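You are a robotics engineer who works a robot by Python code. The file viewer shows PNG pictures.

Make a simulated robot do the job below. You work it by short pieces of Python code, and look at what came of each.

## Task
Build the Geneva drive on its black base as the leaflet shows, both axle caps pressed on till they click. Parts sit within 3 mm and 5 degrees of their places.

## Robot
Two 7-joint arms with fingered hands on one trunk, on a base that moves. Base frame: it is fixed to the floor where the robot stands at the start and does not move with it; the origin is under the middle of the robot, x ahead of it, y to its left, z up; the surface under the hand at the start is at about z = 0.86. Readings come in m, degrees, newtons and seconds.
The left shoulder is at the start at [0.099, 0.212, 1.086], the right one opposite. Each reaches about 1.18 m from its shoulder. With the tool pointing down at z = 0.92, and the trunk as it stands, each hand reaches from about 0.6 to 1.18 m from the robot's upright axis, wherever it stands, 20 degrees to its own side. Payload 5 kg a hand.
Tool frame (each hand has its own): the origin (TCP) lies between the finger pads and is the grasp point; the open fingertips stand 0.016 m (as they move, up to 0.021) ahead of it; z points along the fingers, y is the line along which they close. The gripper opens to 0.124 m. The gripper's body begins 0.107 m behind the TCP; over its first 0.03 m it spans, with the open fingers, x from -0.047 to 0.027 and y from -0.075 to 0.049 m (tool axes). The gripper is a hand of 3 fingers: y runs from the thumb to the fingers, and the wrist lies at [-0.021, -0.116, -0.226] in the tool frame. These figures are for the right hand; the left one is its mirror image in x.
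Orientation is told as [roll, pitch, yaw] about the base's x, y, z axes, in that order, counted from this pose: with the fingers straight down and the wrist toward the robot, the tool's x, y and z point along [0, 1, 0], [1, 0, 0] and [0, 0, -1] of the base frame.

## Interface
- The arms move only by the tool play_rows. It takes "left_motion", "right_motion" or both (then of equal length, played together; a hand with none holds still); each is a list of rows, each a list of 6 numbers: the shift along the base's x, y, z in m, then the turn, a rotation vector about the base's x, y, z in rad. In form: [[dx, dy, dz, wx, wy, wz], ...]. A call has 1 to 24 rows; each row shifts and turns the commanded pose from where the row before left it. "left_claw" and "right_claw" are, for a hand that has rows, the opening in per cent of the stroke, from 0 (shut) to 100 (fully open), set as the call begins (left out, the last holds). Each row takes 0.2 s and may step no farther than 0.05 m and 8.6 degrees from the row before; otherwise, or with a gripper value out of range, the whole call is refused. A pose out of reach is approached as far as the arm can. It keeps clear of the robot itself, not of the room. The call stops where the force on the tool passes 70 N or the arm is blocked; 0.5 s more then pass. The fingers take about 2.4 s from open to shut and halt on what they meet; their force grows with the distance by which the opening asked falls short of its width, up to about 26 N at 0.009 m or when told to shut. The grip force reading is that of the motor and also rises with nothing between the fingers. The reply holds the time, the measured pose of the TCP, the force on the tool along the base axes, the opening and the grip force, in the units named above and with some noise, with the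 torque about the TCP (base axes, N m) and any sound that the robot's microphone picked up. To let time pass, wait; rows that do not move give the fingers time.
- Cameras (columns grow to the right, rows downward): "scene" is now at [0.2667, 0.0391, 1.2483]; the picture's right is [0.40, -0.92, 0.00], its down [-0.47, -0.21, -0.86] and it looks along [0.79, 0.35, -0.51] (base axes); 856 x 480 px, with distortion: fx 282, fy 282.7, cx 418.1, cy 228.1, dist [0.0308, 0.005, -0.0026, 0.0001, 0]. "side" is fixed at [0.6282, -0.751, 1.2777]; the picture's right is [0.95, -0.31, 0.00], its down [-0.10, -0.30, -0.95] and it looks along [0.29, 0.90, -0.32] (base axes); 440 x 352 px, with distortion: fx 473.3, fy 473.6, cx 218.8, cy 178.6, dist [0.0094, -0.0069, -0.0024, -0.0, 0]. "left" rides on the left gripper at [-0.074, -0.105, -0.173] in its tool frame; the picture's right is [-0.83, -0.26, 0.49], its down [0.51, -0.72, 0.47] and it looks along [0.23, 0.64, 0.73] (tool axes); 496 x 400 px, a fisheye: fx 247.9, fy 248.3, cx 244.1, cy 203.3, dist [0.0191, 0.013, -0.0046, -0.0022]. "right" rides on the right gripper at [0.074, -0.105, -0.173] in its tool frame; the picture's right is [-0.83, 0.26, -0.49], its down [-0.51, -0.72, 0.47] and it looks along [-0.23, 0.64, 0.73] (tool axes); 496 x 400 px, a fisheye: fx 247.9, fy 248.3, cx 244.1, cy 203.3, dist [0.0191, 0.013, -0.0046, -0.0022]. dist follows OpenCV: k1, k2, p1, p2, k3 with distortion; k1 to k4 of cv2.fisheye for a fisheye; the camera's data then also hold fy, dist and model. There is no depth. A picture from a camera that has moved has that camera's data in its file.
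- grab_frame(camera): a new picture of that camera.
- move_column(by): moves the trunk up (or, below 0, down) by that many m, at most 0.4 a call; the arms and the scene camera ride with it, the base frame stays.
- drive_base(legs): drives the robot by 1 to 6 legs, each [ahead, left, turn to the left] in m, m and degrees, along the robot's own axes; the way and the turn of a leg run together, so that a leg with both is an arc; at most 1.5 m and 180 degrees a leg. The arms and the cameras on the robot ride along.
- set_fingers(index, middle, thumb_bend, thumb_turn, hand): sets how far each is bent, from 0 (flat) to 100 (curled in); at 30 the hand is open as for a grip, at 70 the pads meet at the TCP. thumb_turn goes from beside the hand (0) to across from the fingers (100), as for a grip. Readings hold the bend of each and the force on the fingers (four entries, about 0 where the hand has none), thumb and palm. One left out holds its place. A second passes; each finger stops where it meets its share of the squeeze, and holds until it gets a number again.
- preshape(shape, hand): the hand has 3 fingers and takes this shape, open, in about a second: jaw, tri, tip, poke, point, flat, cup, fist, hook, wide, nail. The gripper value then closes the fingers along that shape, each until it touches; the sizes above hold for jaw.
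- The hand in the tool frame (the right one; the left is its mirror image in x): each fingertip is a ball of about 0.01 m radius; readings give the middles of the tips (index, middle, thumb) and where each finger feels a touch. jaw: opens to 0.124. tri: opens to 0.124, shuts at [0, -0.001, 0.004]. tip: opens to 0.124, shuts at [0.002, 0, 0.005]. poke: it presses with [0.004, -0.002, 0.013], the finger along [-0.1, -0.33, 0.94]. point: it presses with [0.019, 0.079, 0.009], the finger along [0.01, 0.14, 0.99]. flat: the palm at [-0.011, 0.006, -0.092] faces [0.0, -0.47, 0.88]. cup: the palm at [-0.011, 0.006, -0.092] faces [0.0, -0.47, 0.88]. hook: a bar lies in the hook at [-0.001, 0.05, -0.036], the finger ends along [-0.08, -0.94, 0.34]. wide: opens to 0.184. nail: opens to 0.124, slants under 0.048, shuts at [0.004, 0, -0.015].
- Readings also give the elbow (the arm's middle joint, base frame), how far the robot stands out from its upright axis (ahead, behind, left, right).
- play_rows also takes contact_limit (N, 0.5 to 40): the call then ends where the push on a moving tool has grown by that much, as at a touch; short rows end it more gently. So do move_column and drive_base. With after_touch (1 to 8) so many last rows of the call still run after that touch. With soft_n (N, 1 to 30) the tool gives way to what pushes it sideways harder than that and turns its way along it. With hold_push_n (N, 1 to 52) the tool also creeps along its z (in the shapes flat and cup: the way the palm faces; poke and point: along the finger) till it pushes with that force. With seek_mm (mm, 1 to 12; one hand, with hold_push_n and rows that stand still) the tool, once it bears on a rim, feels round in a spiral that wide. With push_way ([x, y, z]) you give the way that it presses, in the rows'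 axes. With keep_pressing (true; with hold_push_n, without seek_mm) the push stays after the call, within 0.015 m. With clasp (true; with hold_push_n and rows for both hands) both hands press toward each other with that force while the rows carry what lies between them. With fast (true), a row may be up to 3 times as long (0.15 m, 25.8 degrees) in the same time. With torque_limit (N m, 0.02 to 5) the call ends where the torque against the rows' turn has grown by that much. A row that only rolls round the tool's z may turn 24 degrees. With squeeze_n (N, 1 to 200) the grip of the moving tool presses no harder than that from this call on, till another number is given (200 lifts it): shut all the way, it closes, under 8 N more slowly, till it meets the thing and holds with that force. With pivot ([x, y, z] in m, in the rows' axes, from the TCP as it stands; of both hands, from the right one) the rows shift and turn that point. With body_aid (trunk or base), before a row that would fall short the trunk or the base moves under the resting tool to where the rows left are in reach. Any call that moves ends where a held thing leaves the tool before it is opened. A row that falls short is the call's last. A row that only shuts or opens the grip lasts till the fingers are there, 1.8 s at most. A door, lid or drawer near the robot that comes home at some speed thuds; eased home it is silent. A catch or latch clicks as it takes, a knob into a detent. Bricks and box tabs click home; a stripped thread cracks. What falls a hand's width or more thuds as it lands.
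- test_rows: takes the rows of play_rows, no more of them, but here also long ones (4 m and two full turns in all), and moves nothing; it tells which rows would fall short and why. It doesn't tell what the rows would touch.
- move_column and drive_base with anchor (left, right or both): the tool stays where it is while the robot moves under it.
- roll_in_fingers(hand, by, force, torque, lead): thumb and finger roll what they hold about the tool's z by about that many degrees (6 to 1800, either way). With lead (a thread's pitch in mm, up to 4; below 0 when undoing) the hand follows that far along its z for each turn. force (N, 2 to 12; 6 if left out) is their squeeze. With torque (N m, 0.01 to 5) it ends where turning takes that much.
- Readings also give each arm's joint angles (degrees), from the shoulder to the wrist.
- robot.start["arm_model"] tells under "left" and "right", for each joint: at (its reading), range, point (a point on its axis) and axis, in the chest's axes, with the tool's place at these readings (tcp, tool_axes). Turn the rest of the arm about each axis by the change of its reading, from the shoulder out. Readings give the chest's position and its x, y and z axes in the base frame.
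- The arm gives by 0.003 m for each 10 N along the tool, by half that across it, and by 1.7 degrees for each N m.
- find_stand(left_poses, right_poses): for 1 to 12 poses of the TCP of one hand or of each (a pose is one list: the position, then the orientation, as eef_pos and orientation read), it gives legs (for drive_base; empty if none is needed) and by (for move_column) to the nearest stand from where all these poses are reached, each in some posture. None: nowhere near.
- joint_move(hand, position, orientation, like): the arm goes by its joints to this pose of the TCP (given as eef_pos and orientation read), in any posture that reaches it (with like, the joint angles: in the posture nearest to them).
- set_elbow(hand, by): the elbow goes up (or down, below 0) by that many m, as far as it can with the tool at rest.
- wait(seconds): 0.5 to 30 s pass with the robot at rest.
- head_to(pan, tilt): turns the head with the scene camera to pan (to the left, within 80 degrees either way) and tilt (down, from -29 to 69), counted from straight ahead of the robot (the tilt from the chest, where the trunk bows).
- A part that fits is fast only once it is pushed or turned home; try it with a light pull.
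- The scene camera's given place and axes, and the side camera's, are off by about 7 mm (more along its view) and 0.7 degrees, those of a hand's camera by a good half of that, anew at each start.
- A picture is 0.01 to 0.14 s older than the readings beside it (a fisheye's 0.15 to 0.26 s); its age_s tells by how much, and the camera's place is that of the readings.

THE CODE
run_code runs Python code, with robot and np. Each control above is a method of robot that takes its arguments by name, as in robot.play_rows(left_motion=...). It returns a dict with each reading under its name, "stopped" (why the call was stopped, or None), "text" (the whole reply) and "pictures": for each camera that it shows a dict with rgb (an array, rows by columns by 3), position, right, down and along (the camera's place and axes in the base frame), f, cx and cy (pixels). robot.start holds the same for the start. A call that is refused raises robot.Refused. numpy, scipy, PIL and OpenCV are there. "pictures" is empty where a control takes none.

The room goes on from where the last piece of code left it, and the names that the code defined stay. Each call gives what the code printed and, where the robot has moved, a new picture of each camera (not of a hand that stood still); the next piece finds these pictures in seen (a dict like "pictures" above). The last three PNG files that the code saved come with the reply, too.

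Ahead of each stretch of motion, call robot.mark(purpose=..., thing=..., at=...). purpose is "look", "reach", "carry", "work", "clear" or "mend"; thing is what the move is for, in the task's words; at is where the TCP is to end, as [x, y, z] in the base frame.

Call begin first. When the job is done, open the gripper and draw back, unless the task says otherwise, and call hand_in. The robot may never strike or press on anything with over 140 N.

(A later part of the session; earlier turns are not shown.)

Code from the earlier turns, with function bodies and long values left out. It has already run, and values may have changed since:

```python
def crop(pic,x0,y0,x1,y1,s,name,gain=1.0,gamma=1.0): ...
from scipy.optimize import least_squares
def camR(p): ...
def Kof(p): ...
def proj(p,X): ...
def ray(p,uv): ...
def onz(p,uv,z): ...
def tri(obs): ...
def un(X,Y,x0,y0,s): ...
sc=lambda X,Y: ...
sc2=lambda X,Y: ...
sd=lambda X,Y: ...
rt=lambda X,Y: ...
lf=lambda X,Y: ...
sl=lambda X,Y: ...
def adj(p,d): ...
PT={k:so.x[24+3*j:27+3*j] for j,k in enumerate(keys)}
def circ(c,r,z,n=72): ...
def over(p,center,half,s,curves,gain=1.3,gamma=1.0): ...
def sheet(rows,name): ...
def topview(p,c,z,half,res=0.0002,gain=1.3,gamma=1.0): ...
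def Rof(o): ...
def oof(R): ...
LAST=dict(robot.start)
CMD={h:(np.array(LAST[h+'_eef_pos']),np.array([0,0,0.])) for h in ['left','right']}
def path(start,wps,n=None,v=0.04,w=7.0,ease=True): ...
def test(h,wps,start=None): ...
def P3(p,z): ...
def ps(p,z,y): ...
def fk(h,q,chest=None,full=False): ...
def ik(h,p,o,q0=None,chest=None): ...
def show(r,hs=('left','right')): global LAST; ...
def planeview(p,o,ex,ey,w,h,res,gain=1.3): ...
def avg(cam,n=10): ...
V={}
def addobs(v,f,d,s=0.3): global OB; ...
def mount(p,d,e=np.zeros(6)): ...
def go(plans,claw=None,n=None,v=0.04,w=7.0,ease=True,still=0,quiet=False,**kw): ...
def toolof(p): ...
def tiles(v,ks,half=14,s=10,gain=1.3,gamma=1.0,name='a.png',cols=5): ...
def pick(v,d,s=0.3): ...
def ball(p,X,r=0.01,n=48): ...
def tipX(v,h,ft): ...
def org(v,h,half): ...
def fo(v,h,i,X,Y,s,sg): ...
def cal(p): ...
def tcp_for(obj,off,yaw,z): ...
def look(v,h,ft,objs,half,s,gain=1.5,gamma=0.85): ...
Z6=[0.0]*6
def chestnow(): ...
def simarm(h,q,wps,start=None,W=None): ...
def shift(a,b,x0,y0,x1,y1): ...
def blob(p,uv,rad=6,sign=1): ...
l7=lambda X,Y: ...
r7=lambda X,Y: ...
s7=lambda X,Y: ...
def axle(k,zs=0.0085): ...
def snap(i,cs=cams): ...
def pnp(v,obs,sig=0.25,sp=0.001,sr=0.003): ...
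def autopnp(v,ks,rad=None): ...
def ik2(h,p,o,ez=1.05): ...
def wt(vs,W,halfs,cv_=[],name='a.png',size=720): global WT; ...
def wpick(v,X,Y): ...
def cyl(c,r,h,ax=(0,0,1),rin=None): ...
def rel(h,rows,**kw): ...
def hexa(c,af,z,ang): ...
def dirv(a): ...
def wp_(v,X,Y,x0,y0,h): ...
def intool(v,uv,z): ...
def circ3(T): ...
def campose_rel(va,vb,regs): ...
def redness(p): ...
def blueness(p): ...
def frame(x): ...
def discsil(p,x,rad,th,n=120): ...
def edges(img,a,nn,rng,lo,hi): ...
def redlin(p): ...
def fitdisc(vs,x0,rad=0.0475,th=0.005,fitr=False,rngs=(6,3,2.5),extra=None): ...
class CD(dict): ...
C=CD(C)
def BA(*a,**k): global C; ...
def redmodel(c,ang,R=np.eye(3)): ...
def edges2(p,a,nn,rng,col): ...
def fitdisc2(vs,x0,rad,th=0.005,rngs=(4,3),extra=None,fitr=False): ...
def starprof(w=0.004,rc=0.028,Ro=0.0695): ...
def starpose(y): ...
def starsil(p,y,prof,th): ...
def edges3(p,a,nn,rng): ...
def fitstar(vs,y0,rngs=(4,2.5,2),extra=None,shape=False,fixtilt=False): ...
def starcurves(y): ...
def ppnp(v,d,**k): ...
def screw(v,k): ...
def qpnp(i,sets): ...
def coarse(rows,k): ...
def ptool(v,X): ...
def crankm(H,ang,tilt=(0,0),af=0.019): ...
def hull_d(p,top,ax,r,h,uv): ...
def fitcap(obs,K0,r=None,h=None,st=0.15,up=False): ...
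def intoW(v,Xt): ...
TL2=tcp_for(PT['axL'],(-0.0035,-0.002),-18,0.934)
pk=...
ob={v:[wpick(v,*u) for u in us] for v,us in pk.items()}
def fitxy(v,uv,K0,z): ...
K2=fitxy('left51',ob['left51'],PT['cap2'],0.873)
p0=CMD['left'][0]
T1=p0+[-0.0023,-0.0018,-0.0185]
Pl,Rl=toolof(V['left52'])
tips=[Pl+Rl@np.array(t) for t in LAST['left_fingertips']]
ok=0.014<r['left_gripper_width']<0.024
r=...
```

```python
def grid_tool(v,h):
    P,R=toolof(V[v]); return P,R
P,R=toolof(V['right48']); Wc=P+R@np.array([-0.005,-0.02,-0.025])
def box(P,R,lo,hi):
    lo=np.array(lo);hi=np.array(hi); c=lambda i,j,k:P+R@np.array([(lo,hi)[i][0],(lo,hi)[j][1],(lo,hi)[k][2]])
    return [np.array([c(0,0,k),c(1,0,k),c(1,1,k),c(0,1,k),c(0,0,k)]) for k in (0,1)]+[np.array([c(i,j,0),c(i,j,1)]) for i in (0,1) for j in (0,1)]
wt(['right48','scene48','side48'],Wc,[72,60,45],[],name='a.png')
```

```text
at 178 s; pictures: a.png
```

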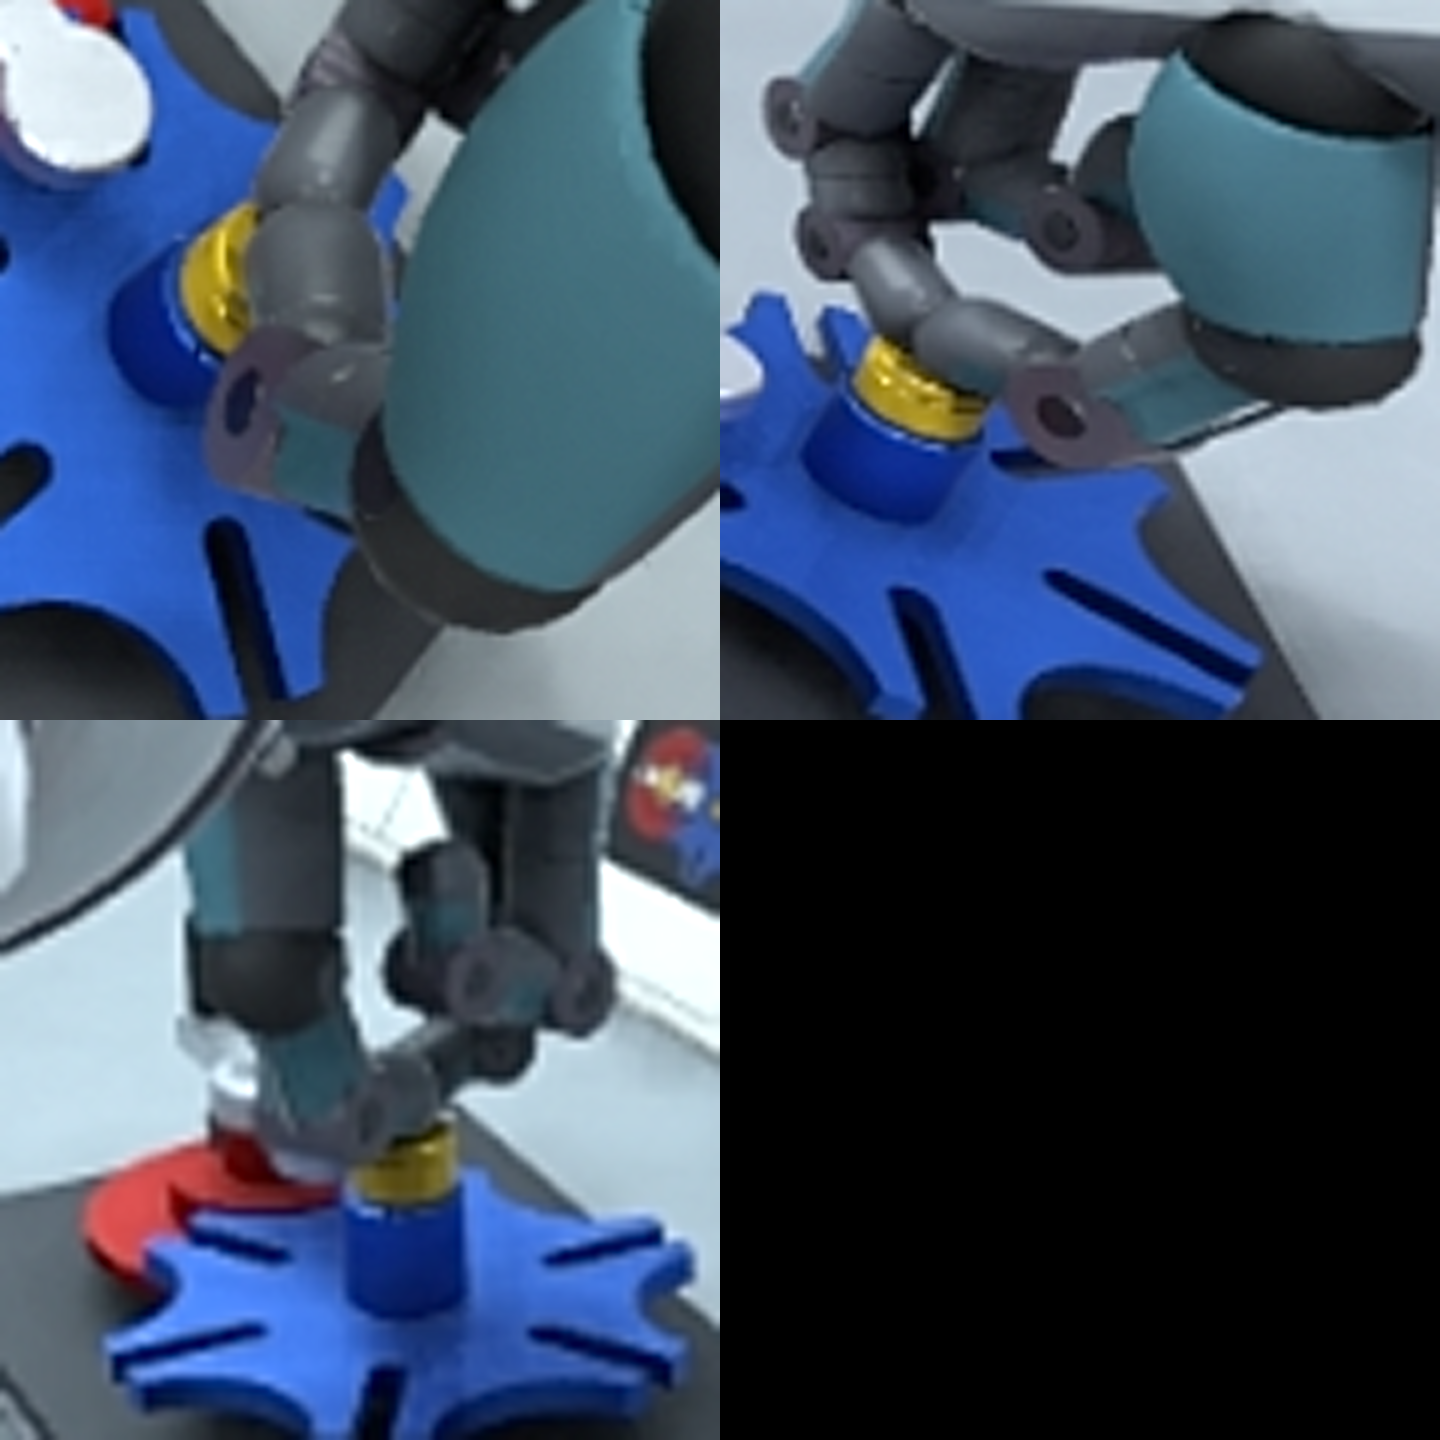

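```python
X,res=tri([(C['right48'],wpick('right48',240,398)),(C['scene48'],wpick('scene48',1062,415))]); a=R.T@(X-P); print('thumb IP +x face',a,res)
def online(v,uv,A,d):
    p=C[v]; r_=ray(p,uv)[0]; M=np.c_[d,-r_]; s=np.linalg.lstsq(M,np.array(p['position'])-A,rcond=None)[0]; return A+s[0]*d,np.linalg.norm(A+s[0]*d-np.array(p['position'])-s[1]*r_)
X2,e=online('side48',wpick('side48',370,1112),X,R[:,0]); print('thumb IP -x face',R.T@(X2-P),e)
for nm,uv in (('mid DIP',(478,985)),('mid PIP',(588,992))):
    p=C['side48']; r_=ray(p,wpick('side48',*uv))[0]; o=R.T@(np.array(p['position'])-P); d=R.T@r_
    print(nm,[np.round(o+d*(x-o[0])/d[0],4) for x in (-0.022,-0.028)])
for y in (-18,-8,2,10):
    T_=tcp_for(PT['axL'],(-0.003,-0.002),y,0.936); kn=np.r_[PT['axL'][:2]+0.042*dirv(101.25)[:2],0.95]
    print(y,'knob in tool',np.round(Rof([0,0,y]).T@(kn-T_),4))
    wl=[((0.685,0.46,0.95),[0,0,-16]),((0.73,0.27,0.99),[0,0,(y-18)/2]),(P3(T_,0.975),[0,0,y]),(T_,[0,0,y]),(P3(T_,0.92),[0,0,y])]
    print(robot.test_rows(left_motion=[np.r_[np.array(b[0])-np.array(a_[0]),0,0,np.radians(b[1][2]-a_[1][2])].tolist() for a_,b in zip([CMD['left']]+wl[:-1],wl)])['text'].split('\n')[0], simarm('left',LAST['left_joint angles'],wl)[-1])
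```

```text
thumb IP +x face [ 0.0102 -0.0327 -0.0238] [array([0. , 0.6]), array([-0.3, -0.3])]
thumb IP -x face [-0.0164 -0.0327 -0.0238] 0.0021927452031920837
mid DIP [array([-0.022 , -0.0013, -0.0465]), array([-0.028 , -0.0084, -0.0502])]
mid PIP [array([-0.022 ,  0.0373, -0.0325]), array([-0.028 ,  0.0297, -0.0363])]
-18 knob in tool [ 0.0336 -0.0225 -0.014 ]
every row is in reach (array([130.,  33., -86., 118.,  64., -73.,  60.]), array([0.5094, 0.5767, 1.1158]), 0.0)
-8 knob in tool [ 0.0367 -0.0158 -0.014 ]
every row is in reach (array([130.,  31., -87., 119.,  61., -80.,  71.]), array([0.5186, 0.5649, 1.1199]), 0.0)
2 knob in tool [ 0.0385 -0.0088 -0.014 ]
every row is in reach (array([130.,  29., -86., 119.,  59., -87.,  81.]), array([0.5299, 0.5503, 1.1179]), 0.0)
10 knob in tool [ 0.039  -0.0029 -0.014 ]
every row is in reach (array([129.,  27., -85., 118.,  58., -93.,  88.]), array([0.5398, 0.5368, 1.111 ]), 0.0)
at 178 s; pictures: scene, side
```

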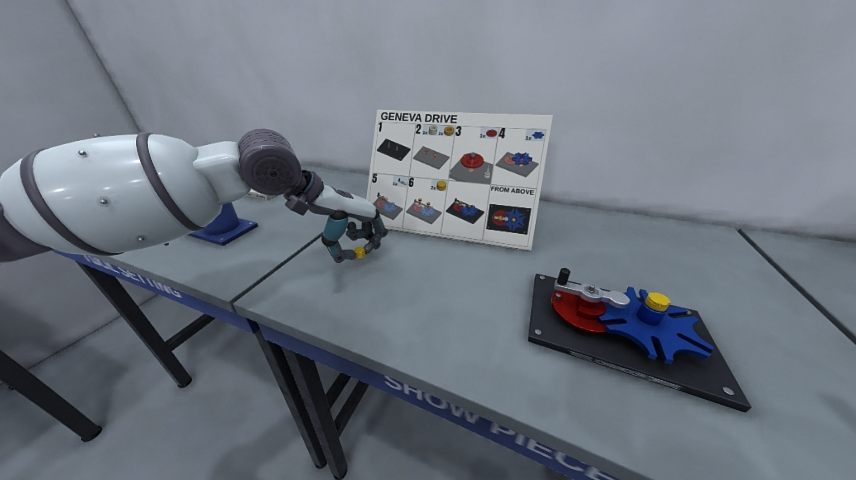

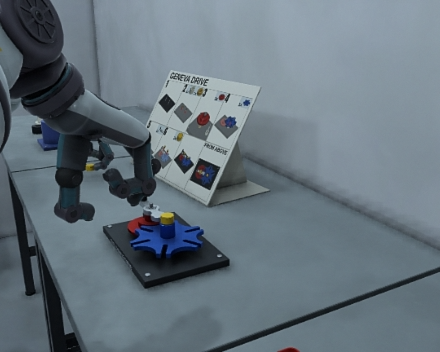

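```python
YL=-12
CMD['left']=(np.array([0.672,0.521,0.879]),np.array([0,0,-18.]))
TL2=tcp_for(PT['axL'],(-0.0033,-0.0018),YL,0.937); print(TL2)
wl=[((0.68,0.485,0.935),[0,0,-17.5]),((0.73,0.28,0.995),[0,0,-15]),(TL2+[-0.002,0.012,0.043],[0,0,YL]),(P3(TL2,0.962),[0,0,YL])]
rows=path(CMD['left'],wl,17,0.04,7,True)+[[0,0,-0.006,0,0,0],[0,0,-0.007,0,0,0],[0,0,-0.007,0,0,0],[0,0,-0.005,0,0,0]]+[Z6]*3
print(np.round(np.linalg.norm(np.array(rows,float)[:,:3],axis=1),3))
r=rel('left',[np.array(x,float) for x in rows])
snap(55)
tiles('left55',['sNL','sFL','sNR','sFR','axR'],name='b.png')
Pl,Rl=toolof(V['left55']); K=Pl+Rl@np.array([-0.0033,-0.0018,-0.017]); print(K-PT['axL'])
wt(['left55','scene55','side55','right55'],K-[0,0,0.008],[45,30,30,30],cyl(K,0.012,0.0124)+axle('axL')[:2],name='a.png')
```

```text
[0.768  0.1074 0.937 ]
[0.011 0.025 0.029 0.028 0.032 0.034 0.035 0.036 0.035 0.033 0.035 0.036 0.035 0.029 0.02  0.015 0.009 0.006 0.007 0.007 0.005 0.    0.    0.   ]
t 182.8 stopped None
  left_eef_pos: [0.7685, 0.1063, 0.9368]
  left_orientation: [0.2, -0.1, -12.0]
  left_ft_force: [0.0, 1.2, 0.4]
  left_mean force: [-0.4, -0.23, -0.2]
  left_ft_torque: [0.02, 0.04, 0.0]
  left_gripper_width: 0.0173
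  left_grip_force: 9.4
  left_shape: nail
  left_bend: [73.0, 100.0, 50.0, 100.0]
  left_finger forces: [8.3, 0.1, 0.1, 0.0, 8.4, 0.0]
  left_fingertips: [[-0.0053, 0.017, -0.0154], [0.012, -0.0043, -0.0711], [-0.0035, -0.0224, -0.0159]]
  left_touch: [[-0.0038, 0.0105, -0.0135], -, [-0.0023, -0.0136, -0.0157]]
  left_joint angles: [118.5, 29.4, -71.2, 117.9, 58.0, -88.8, 60.0]
  left_elbow: [0.5256, 0.5516, 1.039]
  left joints allow a turn about the tool's z of: [220.0, -140.0]
[ 0.001  -0.0017  0.0192]
at 183 s; pictures: scene, left, side, b.png, a.png
```

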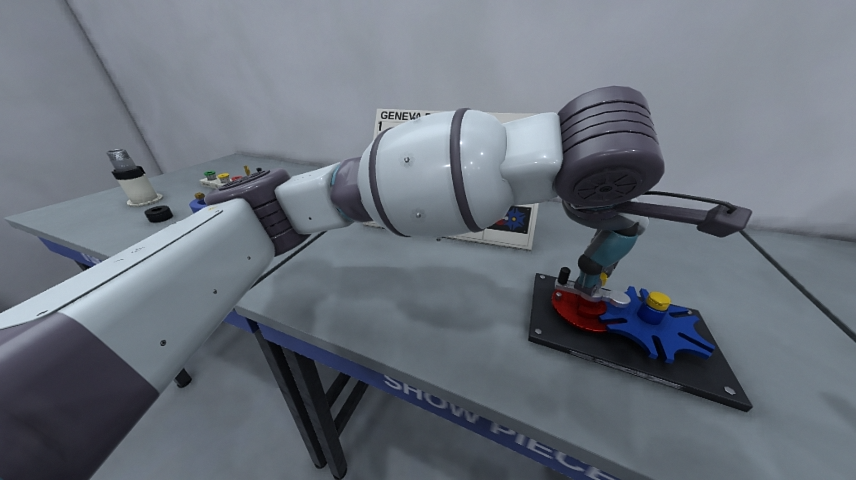

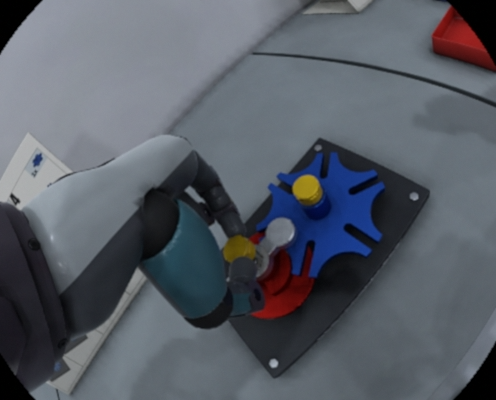

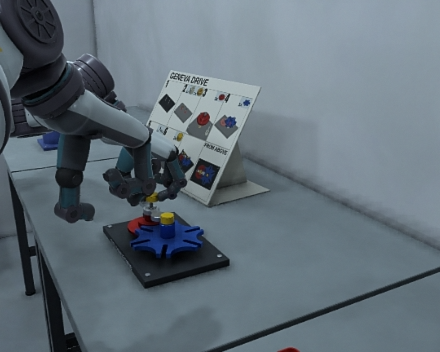

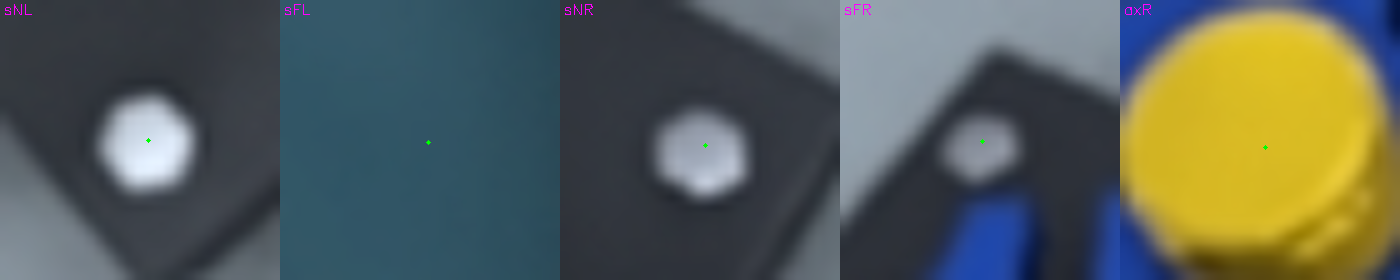

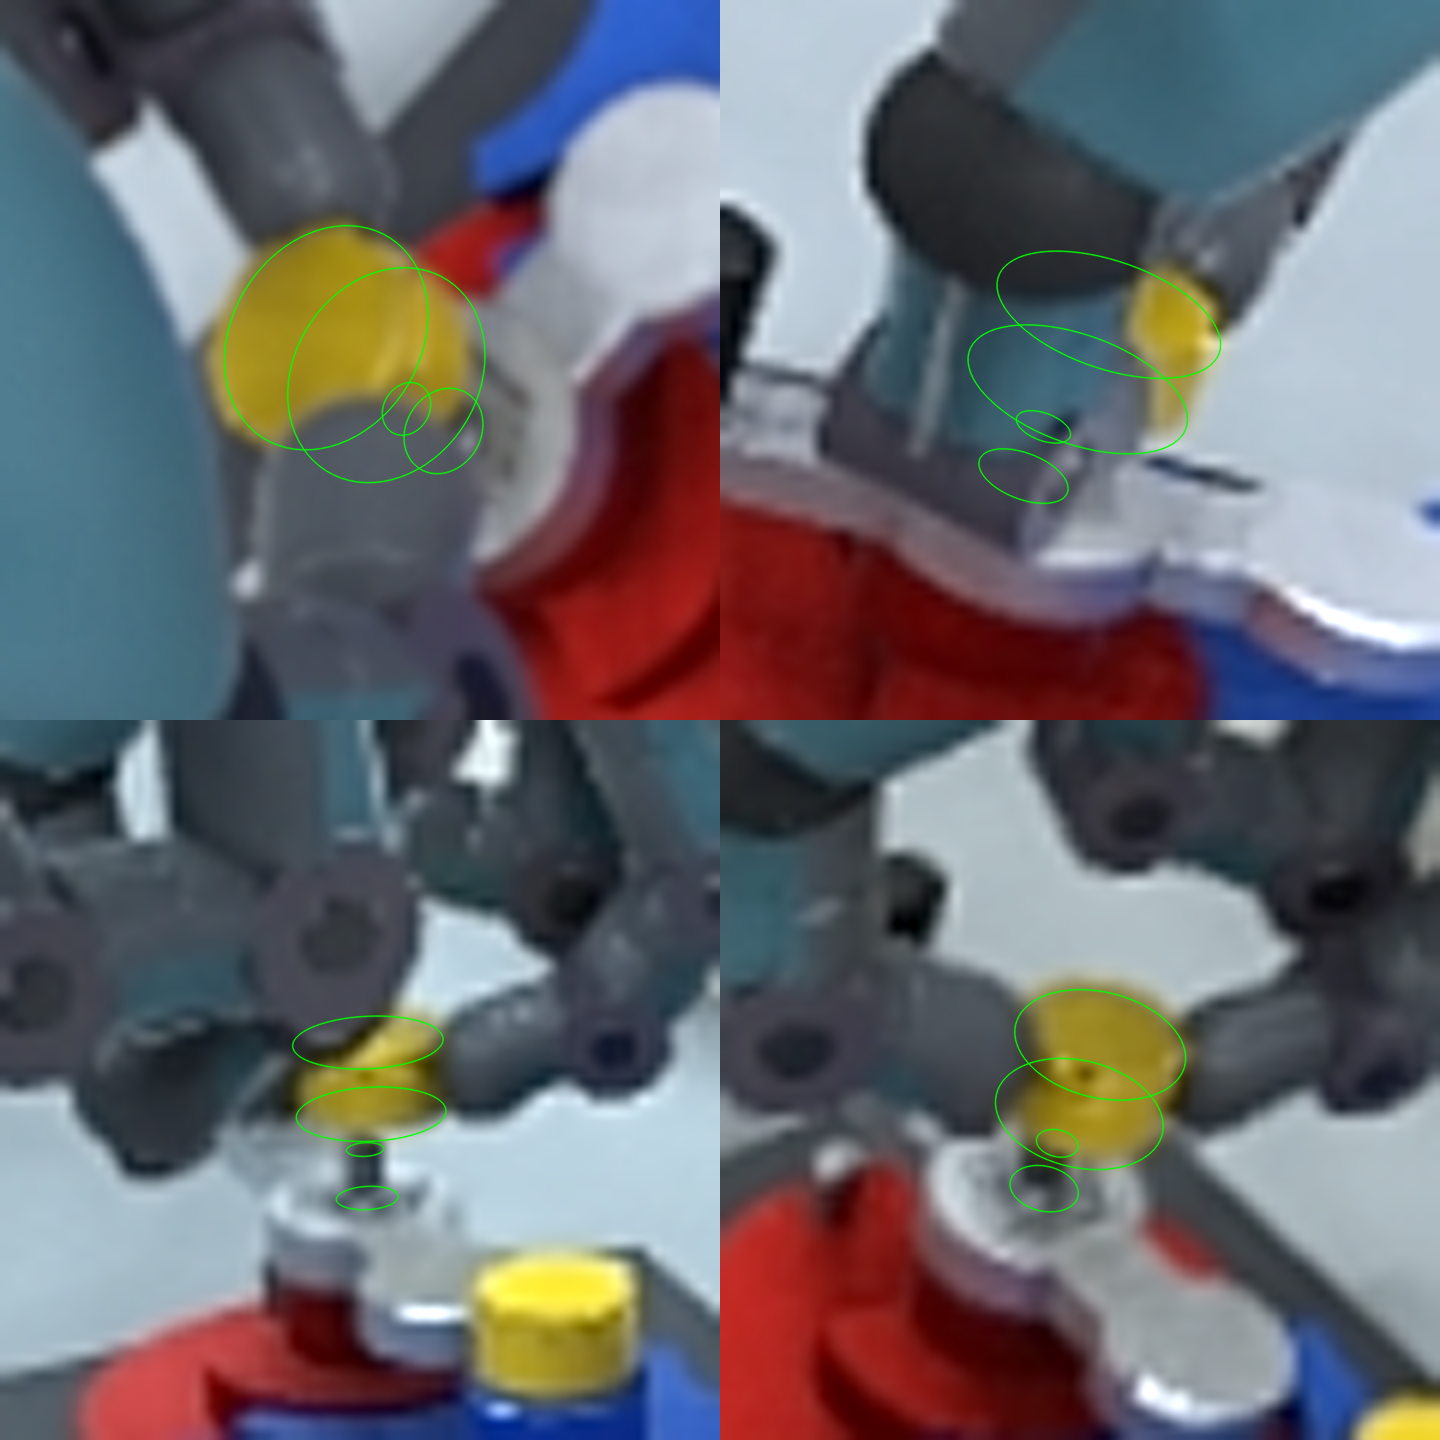

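```python
qpnp(55,dict(left=['sNL','sNR','sFR'],scene=['sNL','sFL','sNR'],side=['sNL','sFL','sNR','sFR'],right=['sNL','sNR','sFR']))
tiles('right55',['sNL','sFL','sNR','sFR','axR'],name='b.png')
vs=['left55','scene55','side55','right55']
wt(vs,K-[0,0,0.008],[24,18,18,18],[],name='a.png')
```

```text
left55 pnp [ 0.3 -0.4  0.6 -0.9 -0.2 -0.2] res [-0.05  0.01  0.03 -0.1   0.02  0.06]
scene55 pnp [ 0.2 -0.   0.  -0.1  0.3 -0.3] res [ 0.04 -0.14 -0.04  0.13  0.    0.02]
side55 pnp [-1.2 -0.2  0.1  0.3  0.6 -2.9] res [-0.39  0.42  1.15 -0.43 -0.39  0.04 -0.31 -0.05]
right55 pnp [ 0.4 -0.4  0.1 -0.3 -0.4 -1.2] res [-0.03 -0.07  0.14 -0.03 -0.08  0.11]
at 183 s; pictures: b.png, a.png
```

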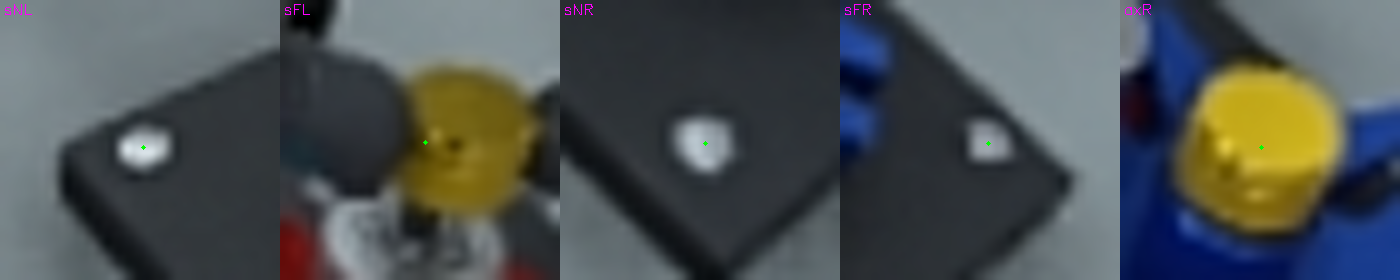

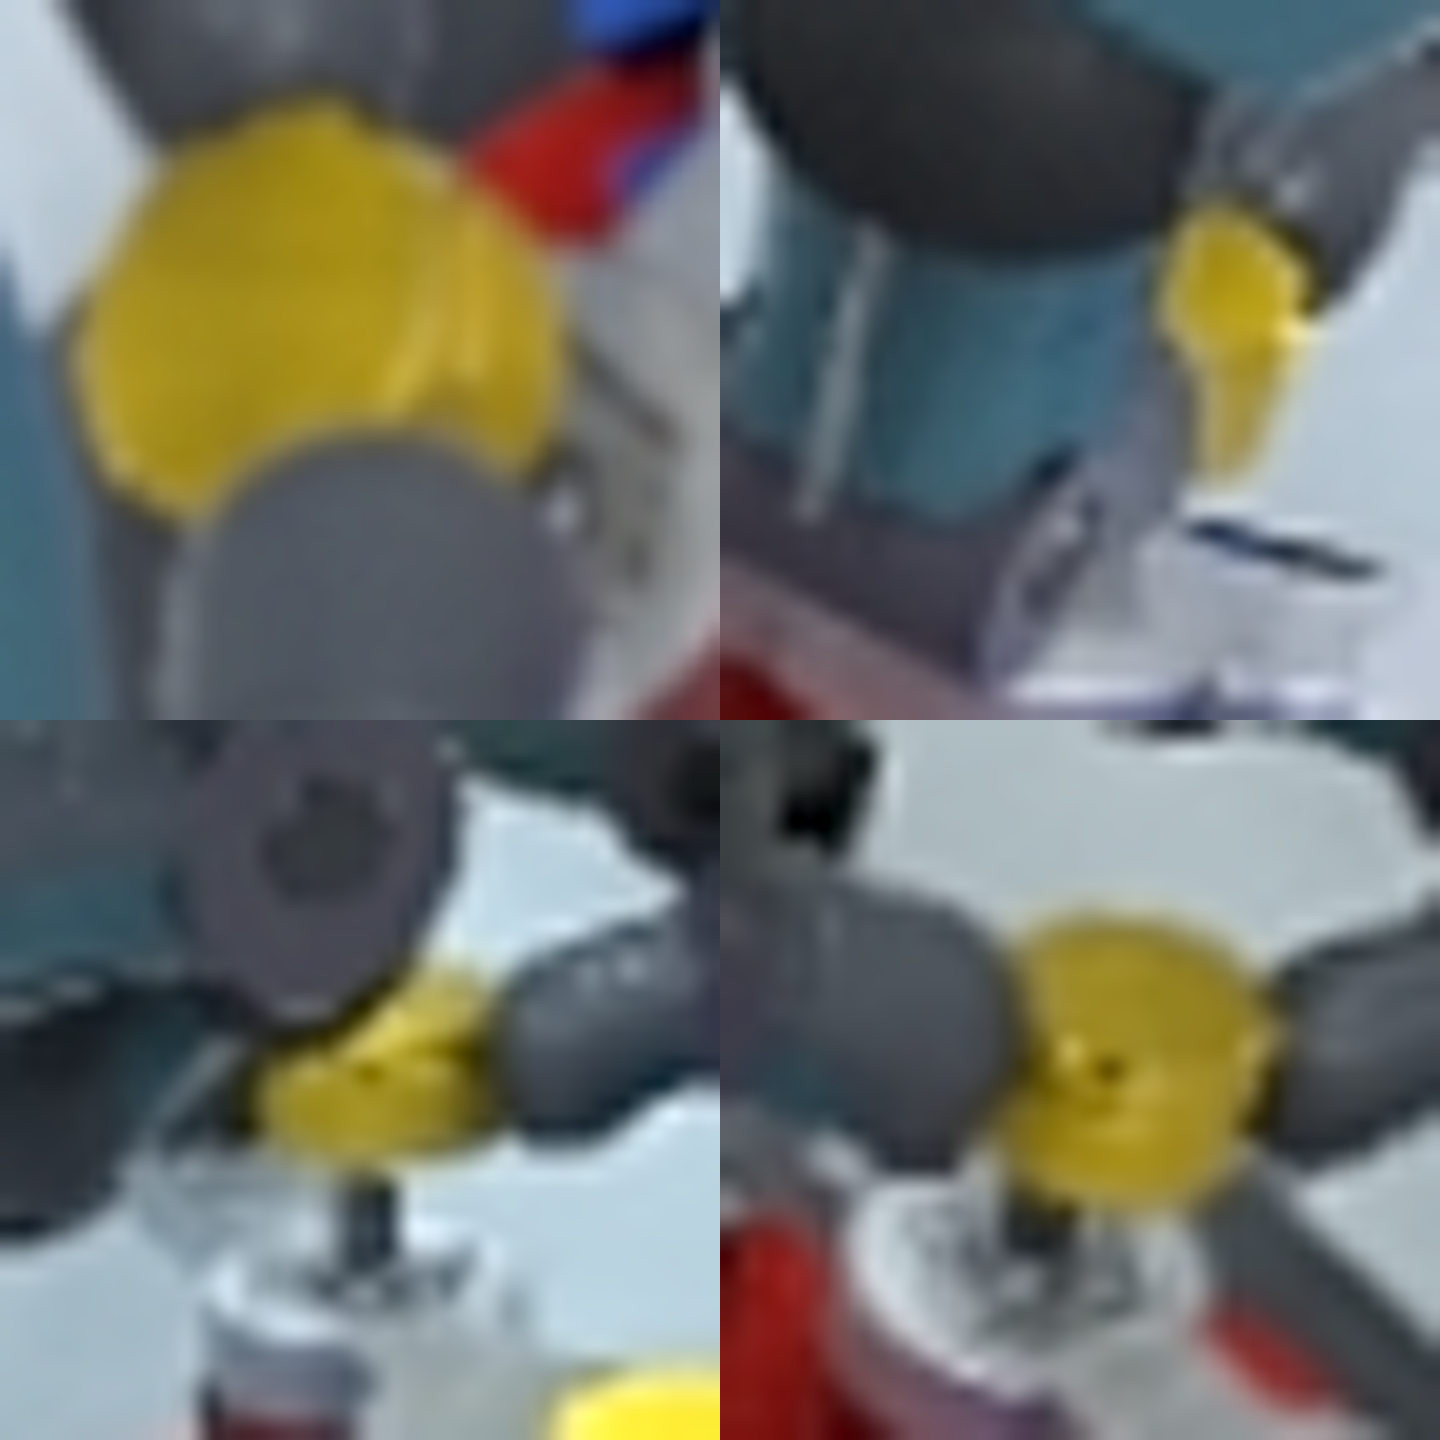

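```python
pk={'left55':[(75,370),(85,310),(120,240),(165,175),(320,100),(420,150),(500,220),(550,290),(565,360),(552,430),(90,450),(130,500)],
'scene55':[(1305,290),(1305,345),(1280,400),(1255,465),(1220,490)],
'side55':[(258,1110),(280,1150),(350,1172),(420,1165),(480,1140),(492,1080),(490,1000),(450,970)],
'right55':[(1040,935),(1100,912),(1170,920),(1235,960),(1275,1030),(1250,1120),(1220,1185),(1150,1212),(1070,1200),(1010,1160)]}
ob={v:[wpick(v,*u) for u in us] for v,us in pk.items()}
qpnp(55,dict(side=['sNL','sNR','sFR']))
Kt,Kb,axl,rr2,hh2=fitcap(ob,K); print('bottom-axle',np.round((Kb-PT['axL'])*1000,1))
Kt0,Kb0,_,_,_=fitcap(ob,K,up=True); print('bottom-axle (upright)',np.round((Kb0-PT['axL'])*1000,1))
wt(vs,K-[0,0,0.008],[24,18,18,18],cyl(Kt,rr2,hh2,axl)+axle('axL')[:2],name='a.png')
```

```text
side55 pnp [-0.1  0.2  0.1 -0.5 -0.5 -0.2] res [ 0.08  0.14 -0.13 -0.1   0.05 -0.04]
top [0.7679 0.1035 0.9532] bottom [0.7671 0.1036 0.9412] tilt deg [ 3.7 -0.4] r,h [0.0122 0.012 ] rms 0.36 sd [0.29 0.18 0.34] [1.9 1.3]
bottom-axle [ 1.6 -0.9  8. ]
top [0.7674 0.1035 0.9534] bottom [0.7674 0.1035 0.9414] tilt deg [ 0. -0.] r,h [0.0122 0.012 ] rms 0.37 sd [0.18 0.12 0.3 ] [0.1 0.1]
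bottom-axle (upright) [ 1.8 -1.1  8.1]
at 183 s; pictures: a.png
```

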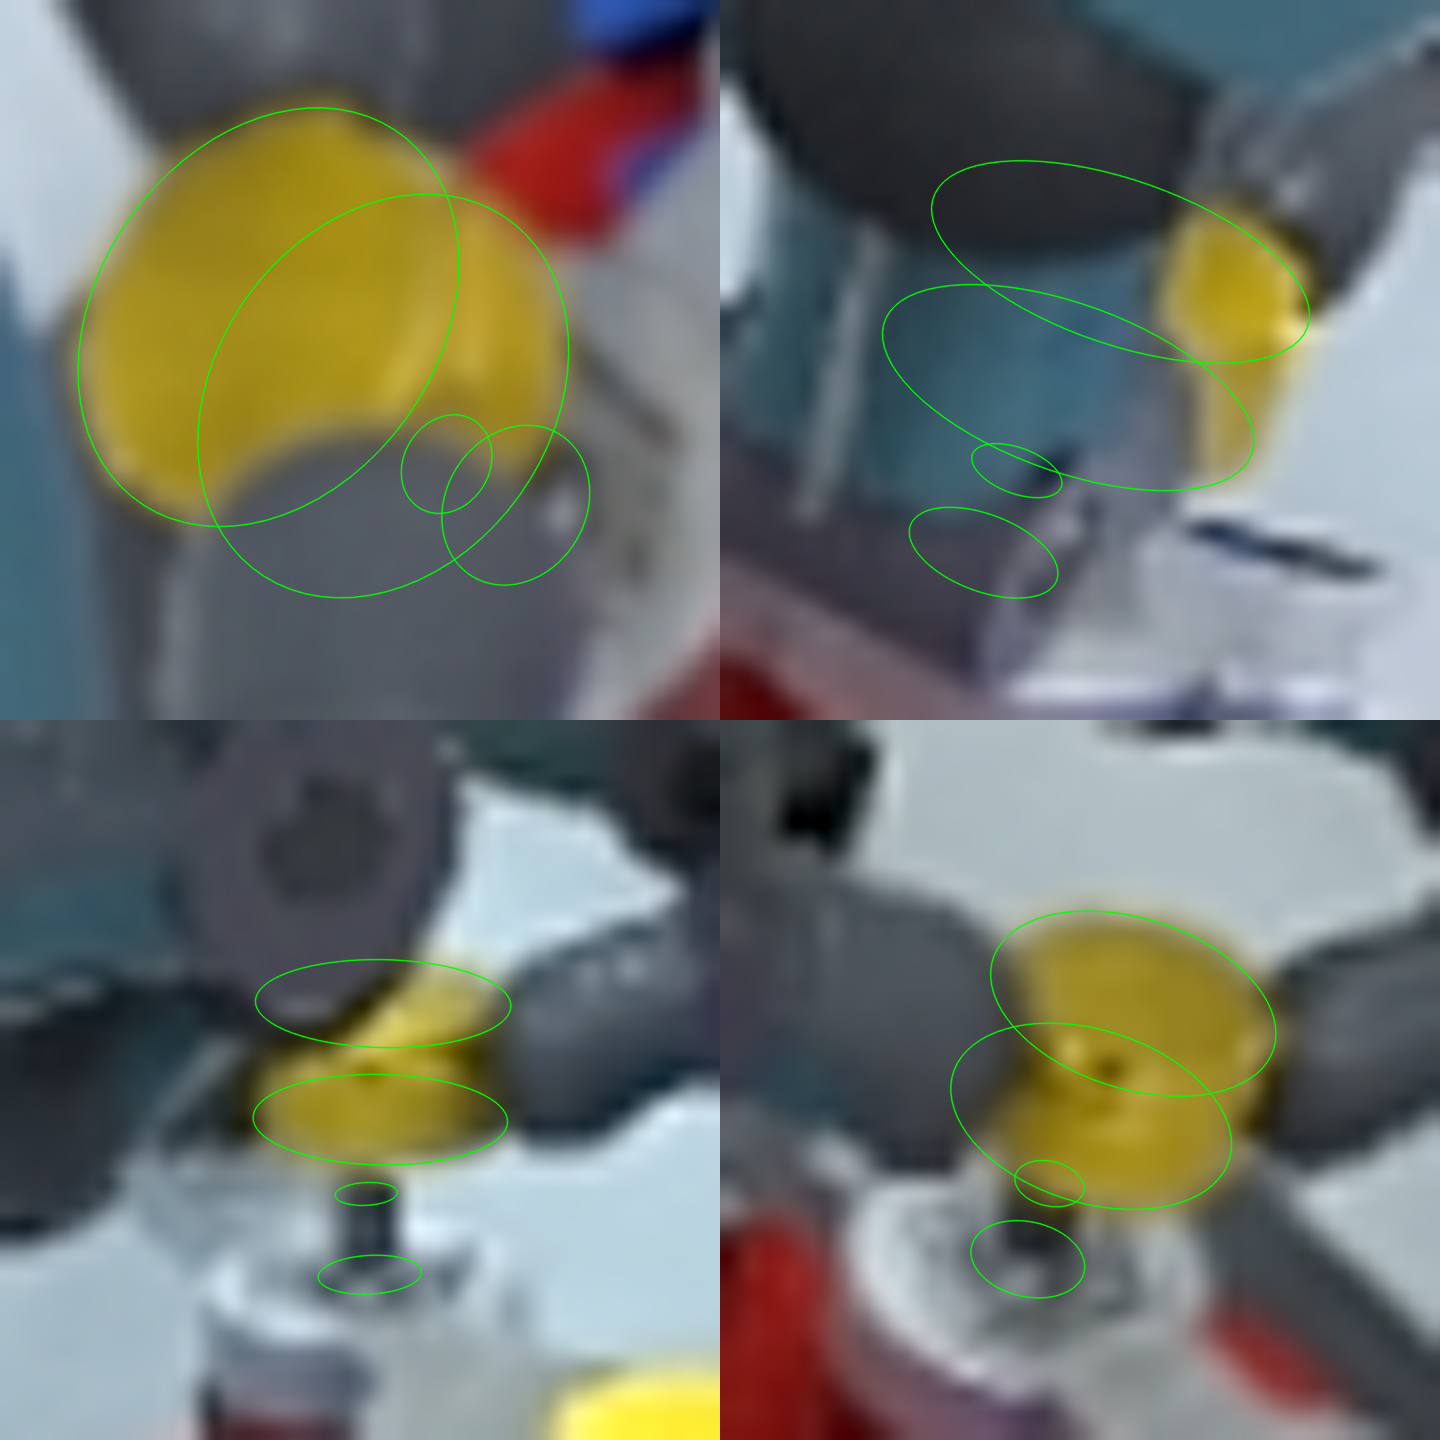

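```python
KTL=ptool('left55',Kt0); print(KTL)
r=rel('left',[[-0.0006,0.0006,-0.002],[-0.0006,0.0005,-0.002],[0,0,-0.0015],Z6,Z6],contact_limit=3)
snap(56)
qpnp(56,dict(left=['sNL','sNR','sFR'],scene=['sNL','sFL','sNR'],side=['sNL','sNR','sFR'],right=['sNL','sNR','sFR']))
K=intoW('left56',KTL); print(np.round((K-PT['axL'])*1000,1))
vs=['left56','scene56','side56','right56']
wt(vs,K-[0,0,0.008],[24,18,18,18],cyl(K,0.012,0.0122)+axle('axL')[:2],name='a.png')
```

```text
[-0.002  -0.0015 -0.0175]
t 184.0 stopped None
  left_eef_pos: [0.7678, 0.1083, 0.9325]
  left_orientation: [0.2, -0.1, -11.9]
  left_ft_force: [-0.6, -0.3, 0.7]
  left_mean force: [-0.26, 0.07, 0.14]
  left_ft_torque: [0.0, 0.0, -0.01]
  left_gripper_width: 0.0173
  left_grip_force: 9.7
  left_shape: nail
  left_bend: [73.0, 100.0, 50.0, 100.0]
  left_finger forces: [8.3, 0.0, 0.1, 0.0, 8.3, 0.1]
  left_fingertips: [[-0.0053, 0.017, -0.0154], [0.012, -0.0043, -0.0711], [-0.0035, -0.0224, -0.0159]]
  left_touch: [[-0.0043, 0.0104, -0.0134], -, [-0.0034, -0.0128, -0.0168]]
  left_joint angles: [118.1, 29.8, -71.4, 118.2, 57.6, -88.6, 60.0]
  left_elbow: [0.5263, 0.5577, 1.0354]
  left joints allow a turn about the tool's z of: [220.0, -140.0]
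left56 pnp [-0.5 -0.7 -1.  -0.9  3.5 -0.9] res [ 0.   -0.04  0.02 -0.07  0.07  0.15]
scene56 pnp [ 0.3  0.   0.  -0.2  0.4 -0.3] res [ 0.03 -0.15 -0.03  0.17  0.01  0.  ]
side56 pnp [-0.   0.1  0.1 -0.4 -0.5 -0.1] res [ 0.05  0.12 -0.1  -0.09  0.05 -0.02]
right56 pnp [ 0.4 -0.4  0.1 -0.4 -0.3 -1.2] res [-0.04 -0.07  0.14 -0.05 -0.07  0.13]
[ 0.1  1.  15.3]
at 184 s; pictures: scene, left, side, a.png
```

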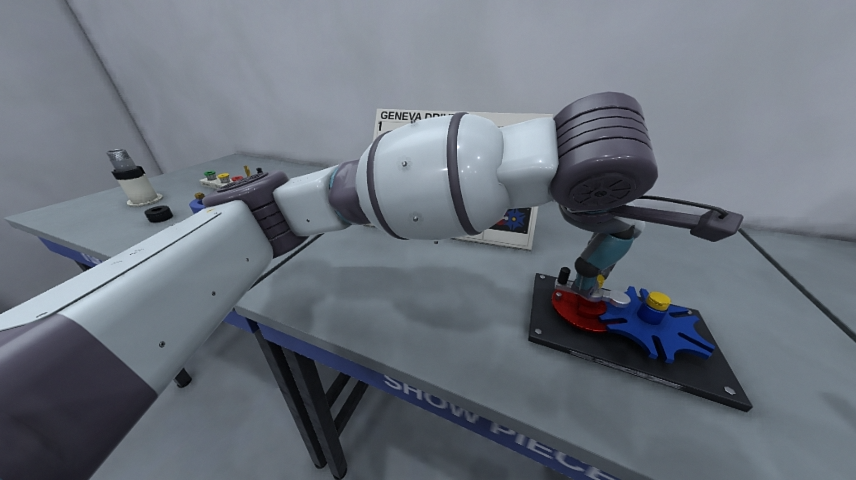

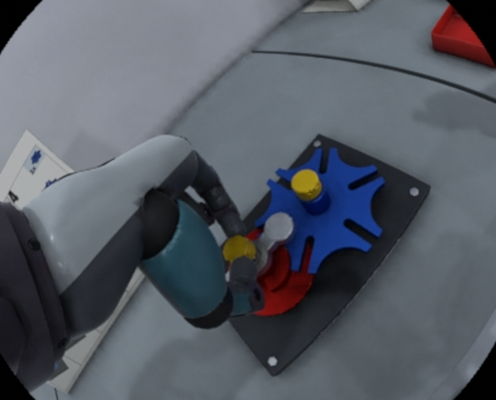

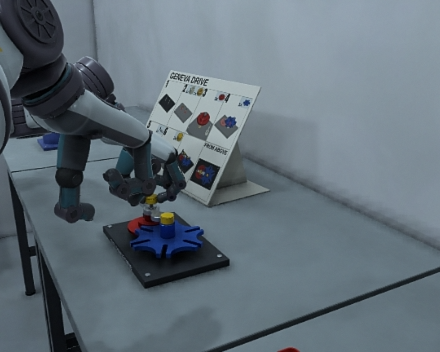

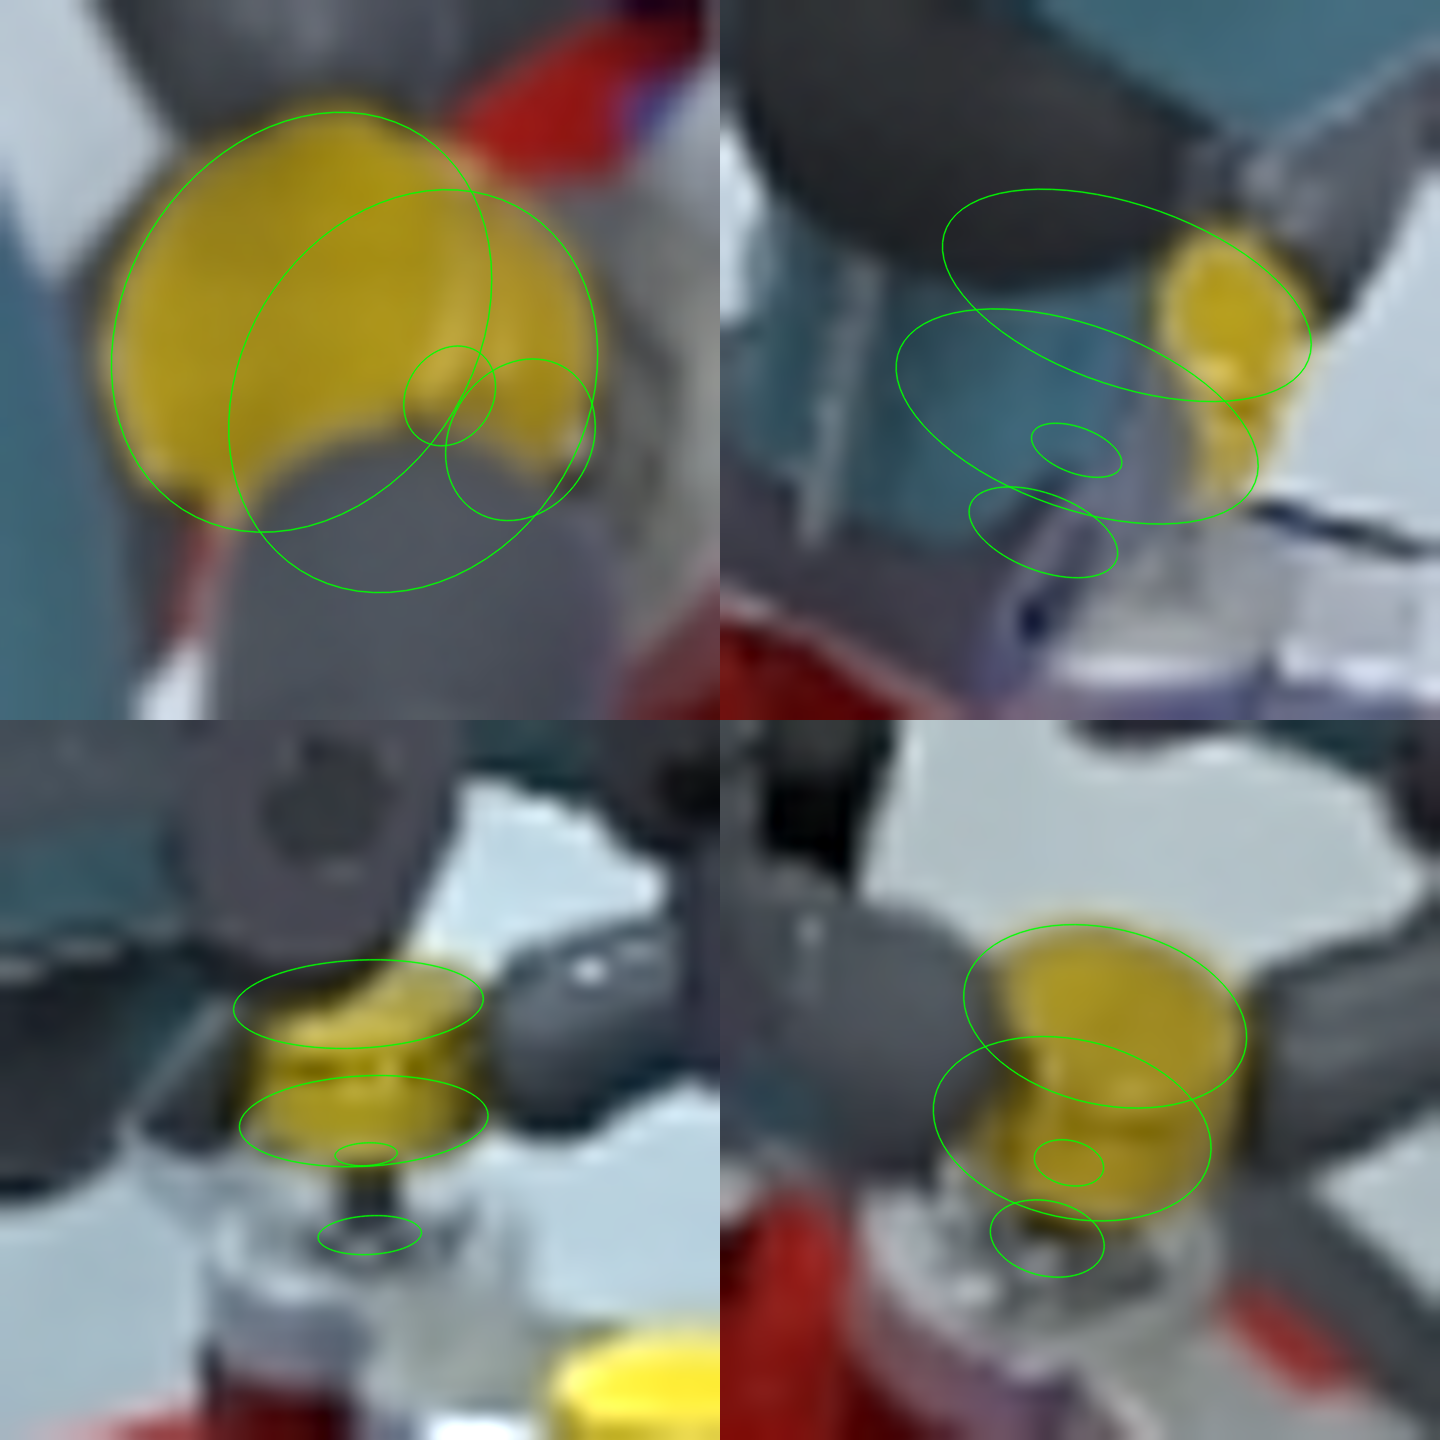

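```python
r=rel('left',[[0,-0.0005,-0.001]]+[[0,0,-0.0015]]*9+[Z6],contact_limit=3)
snap(57)
qpnp(57,dict(left=['sNL','sNR','sFR'],scene=['sNL','sFL','sNR'],side=['sNL','sNR','sFR'],right=['sNL','sNR','sFR']))
K=intoW('left57',KTL); print(np.round((K-PT['axL'])*1000,1))
vs=['left57','scene57','side57','right57']
KL=PT['axL']+[0,0,0.0066]
wt(vs,KL-[0,0,0.008],[36,30,24,24],cyl(KL,0.012,0.0122),name='a.png')
```

```text
t 185.4 stopped stopped in row 5 (left hand): the force on the tool changed by as much as was asked; the commanded pose now lies on the row's line, as far along as the tool got
  left_eef_pos: [0.7667, 0.1066, 0.9282]
  left_orientation: [0.2, -0.1, -12.0]
  left_ft_force: [-0.1, 0.5, 1.1]
  left_ft_torque: [0.0, 0.01, -0.01]
  left_gripper_width: 0.0165
  left_grip_force: 9.7
  left_shape: nail
  left_bend: [73.0, 100.0, 50.0, 100.0]
  left_finger forces: [7.7, 0.1, 0.1, 0.1, 7.7, 0.1]
  left_fingertips: [[-0.0047, 0.0163, -0.014], [0.0117, -0.0026, -0.0719], [-0.0027, -0.0223, -0.0169]]
  left_touch: [[-0.0034, 0.0095, -0.0141], -, [-0.0032, -0.0138, -0.0155]]
  left_joint angles: [117.8, 29.7, -71.4, 118.3, 57.3, -88.6, 60.2]
  left_elbow: [0.5251, 0.5557, 1.0342]
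  left joints allow a turn about the tool's z of: [220.0, -140.0]
  stopped in row 5 (left hand): the force on the tool changed by as much as was asked; the commanded pose now lies on the row's line, as far along as the tool got
left57 pnp [ 0.2 -1.2 -0.1 -2.7  0.6 -0.2] res [ 0.01 -0.   -0.02 -0.11  0.07  0.08]
scene57 pnp [ 0.3  0.  -0.  -0.2  0.3 -0.3] res [ 0.03 -0.14 -0.02  0.16  0.    0.  ]
side57 pnp [-0.1  0.2  0.1 -0.5 -0.5 -0.2] res [ 0.08  0.14 -0.11 -0.11  0.04 -0.03]
right57 pnp [ 0.5 -0.4  0.1 -0.4 -0.5 -1.2] res [-0.04 -0.06  0.14 -0.05 -0.07  0.12]
[ 0.1  0.2 12.4]
at 185 s; pictures: scene, left, side, a.png
```

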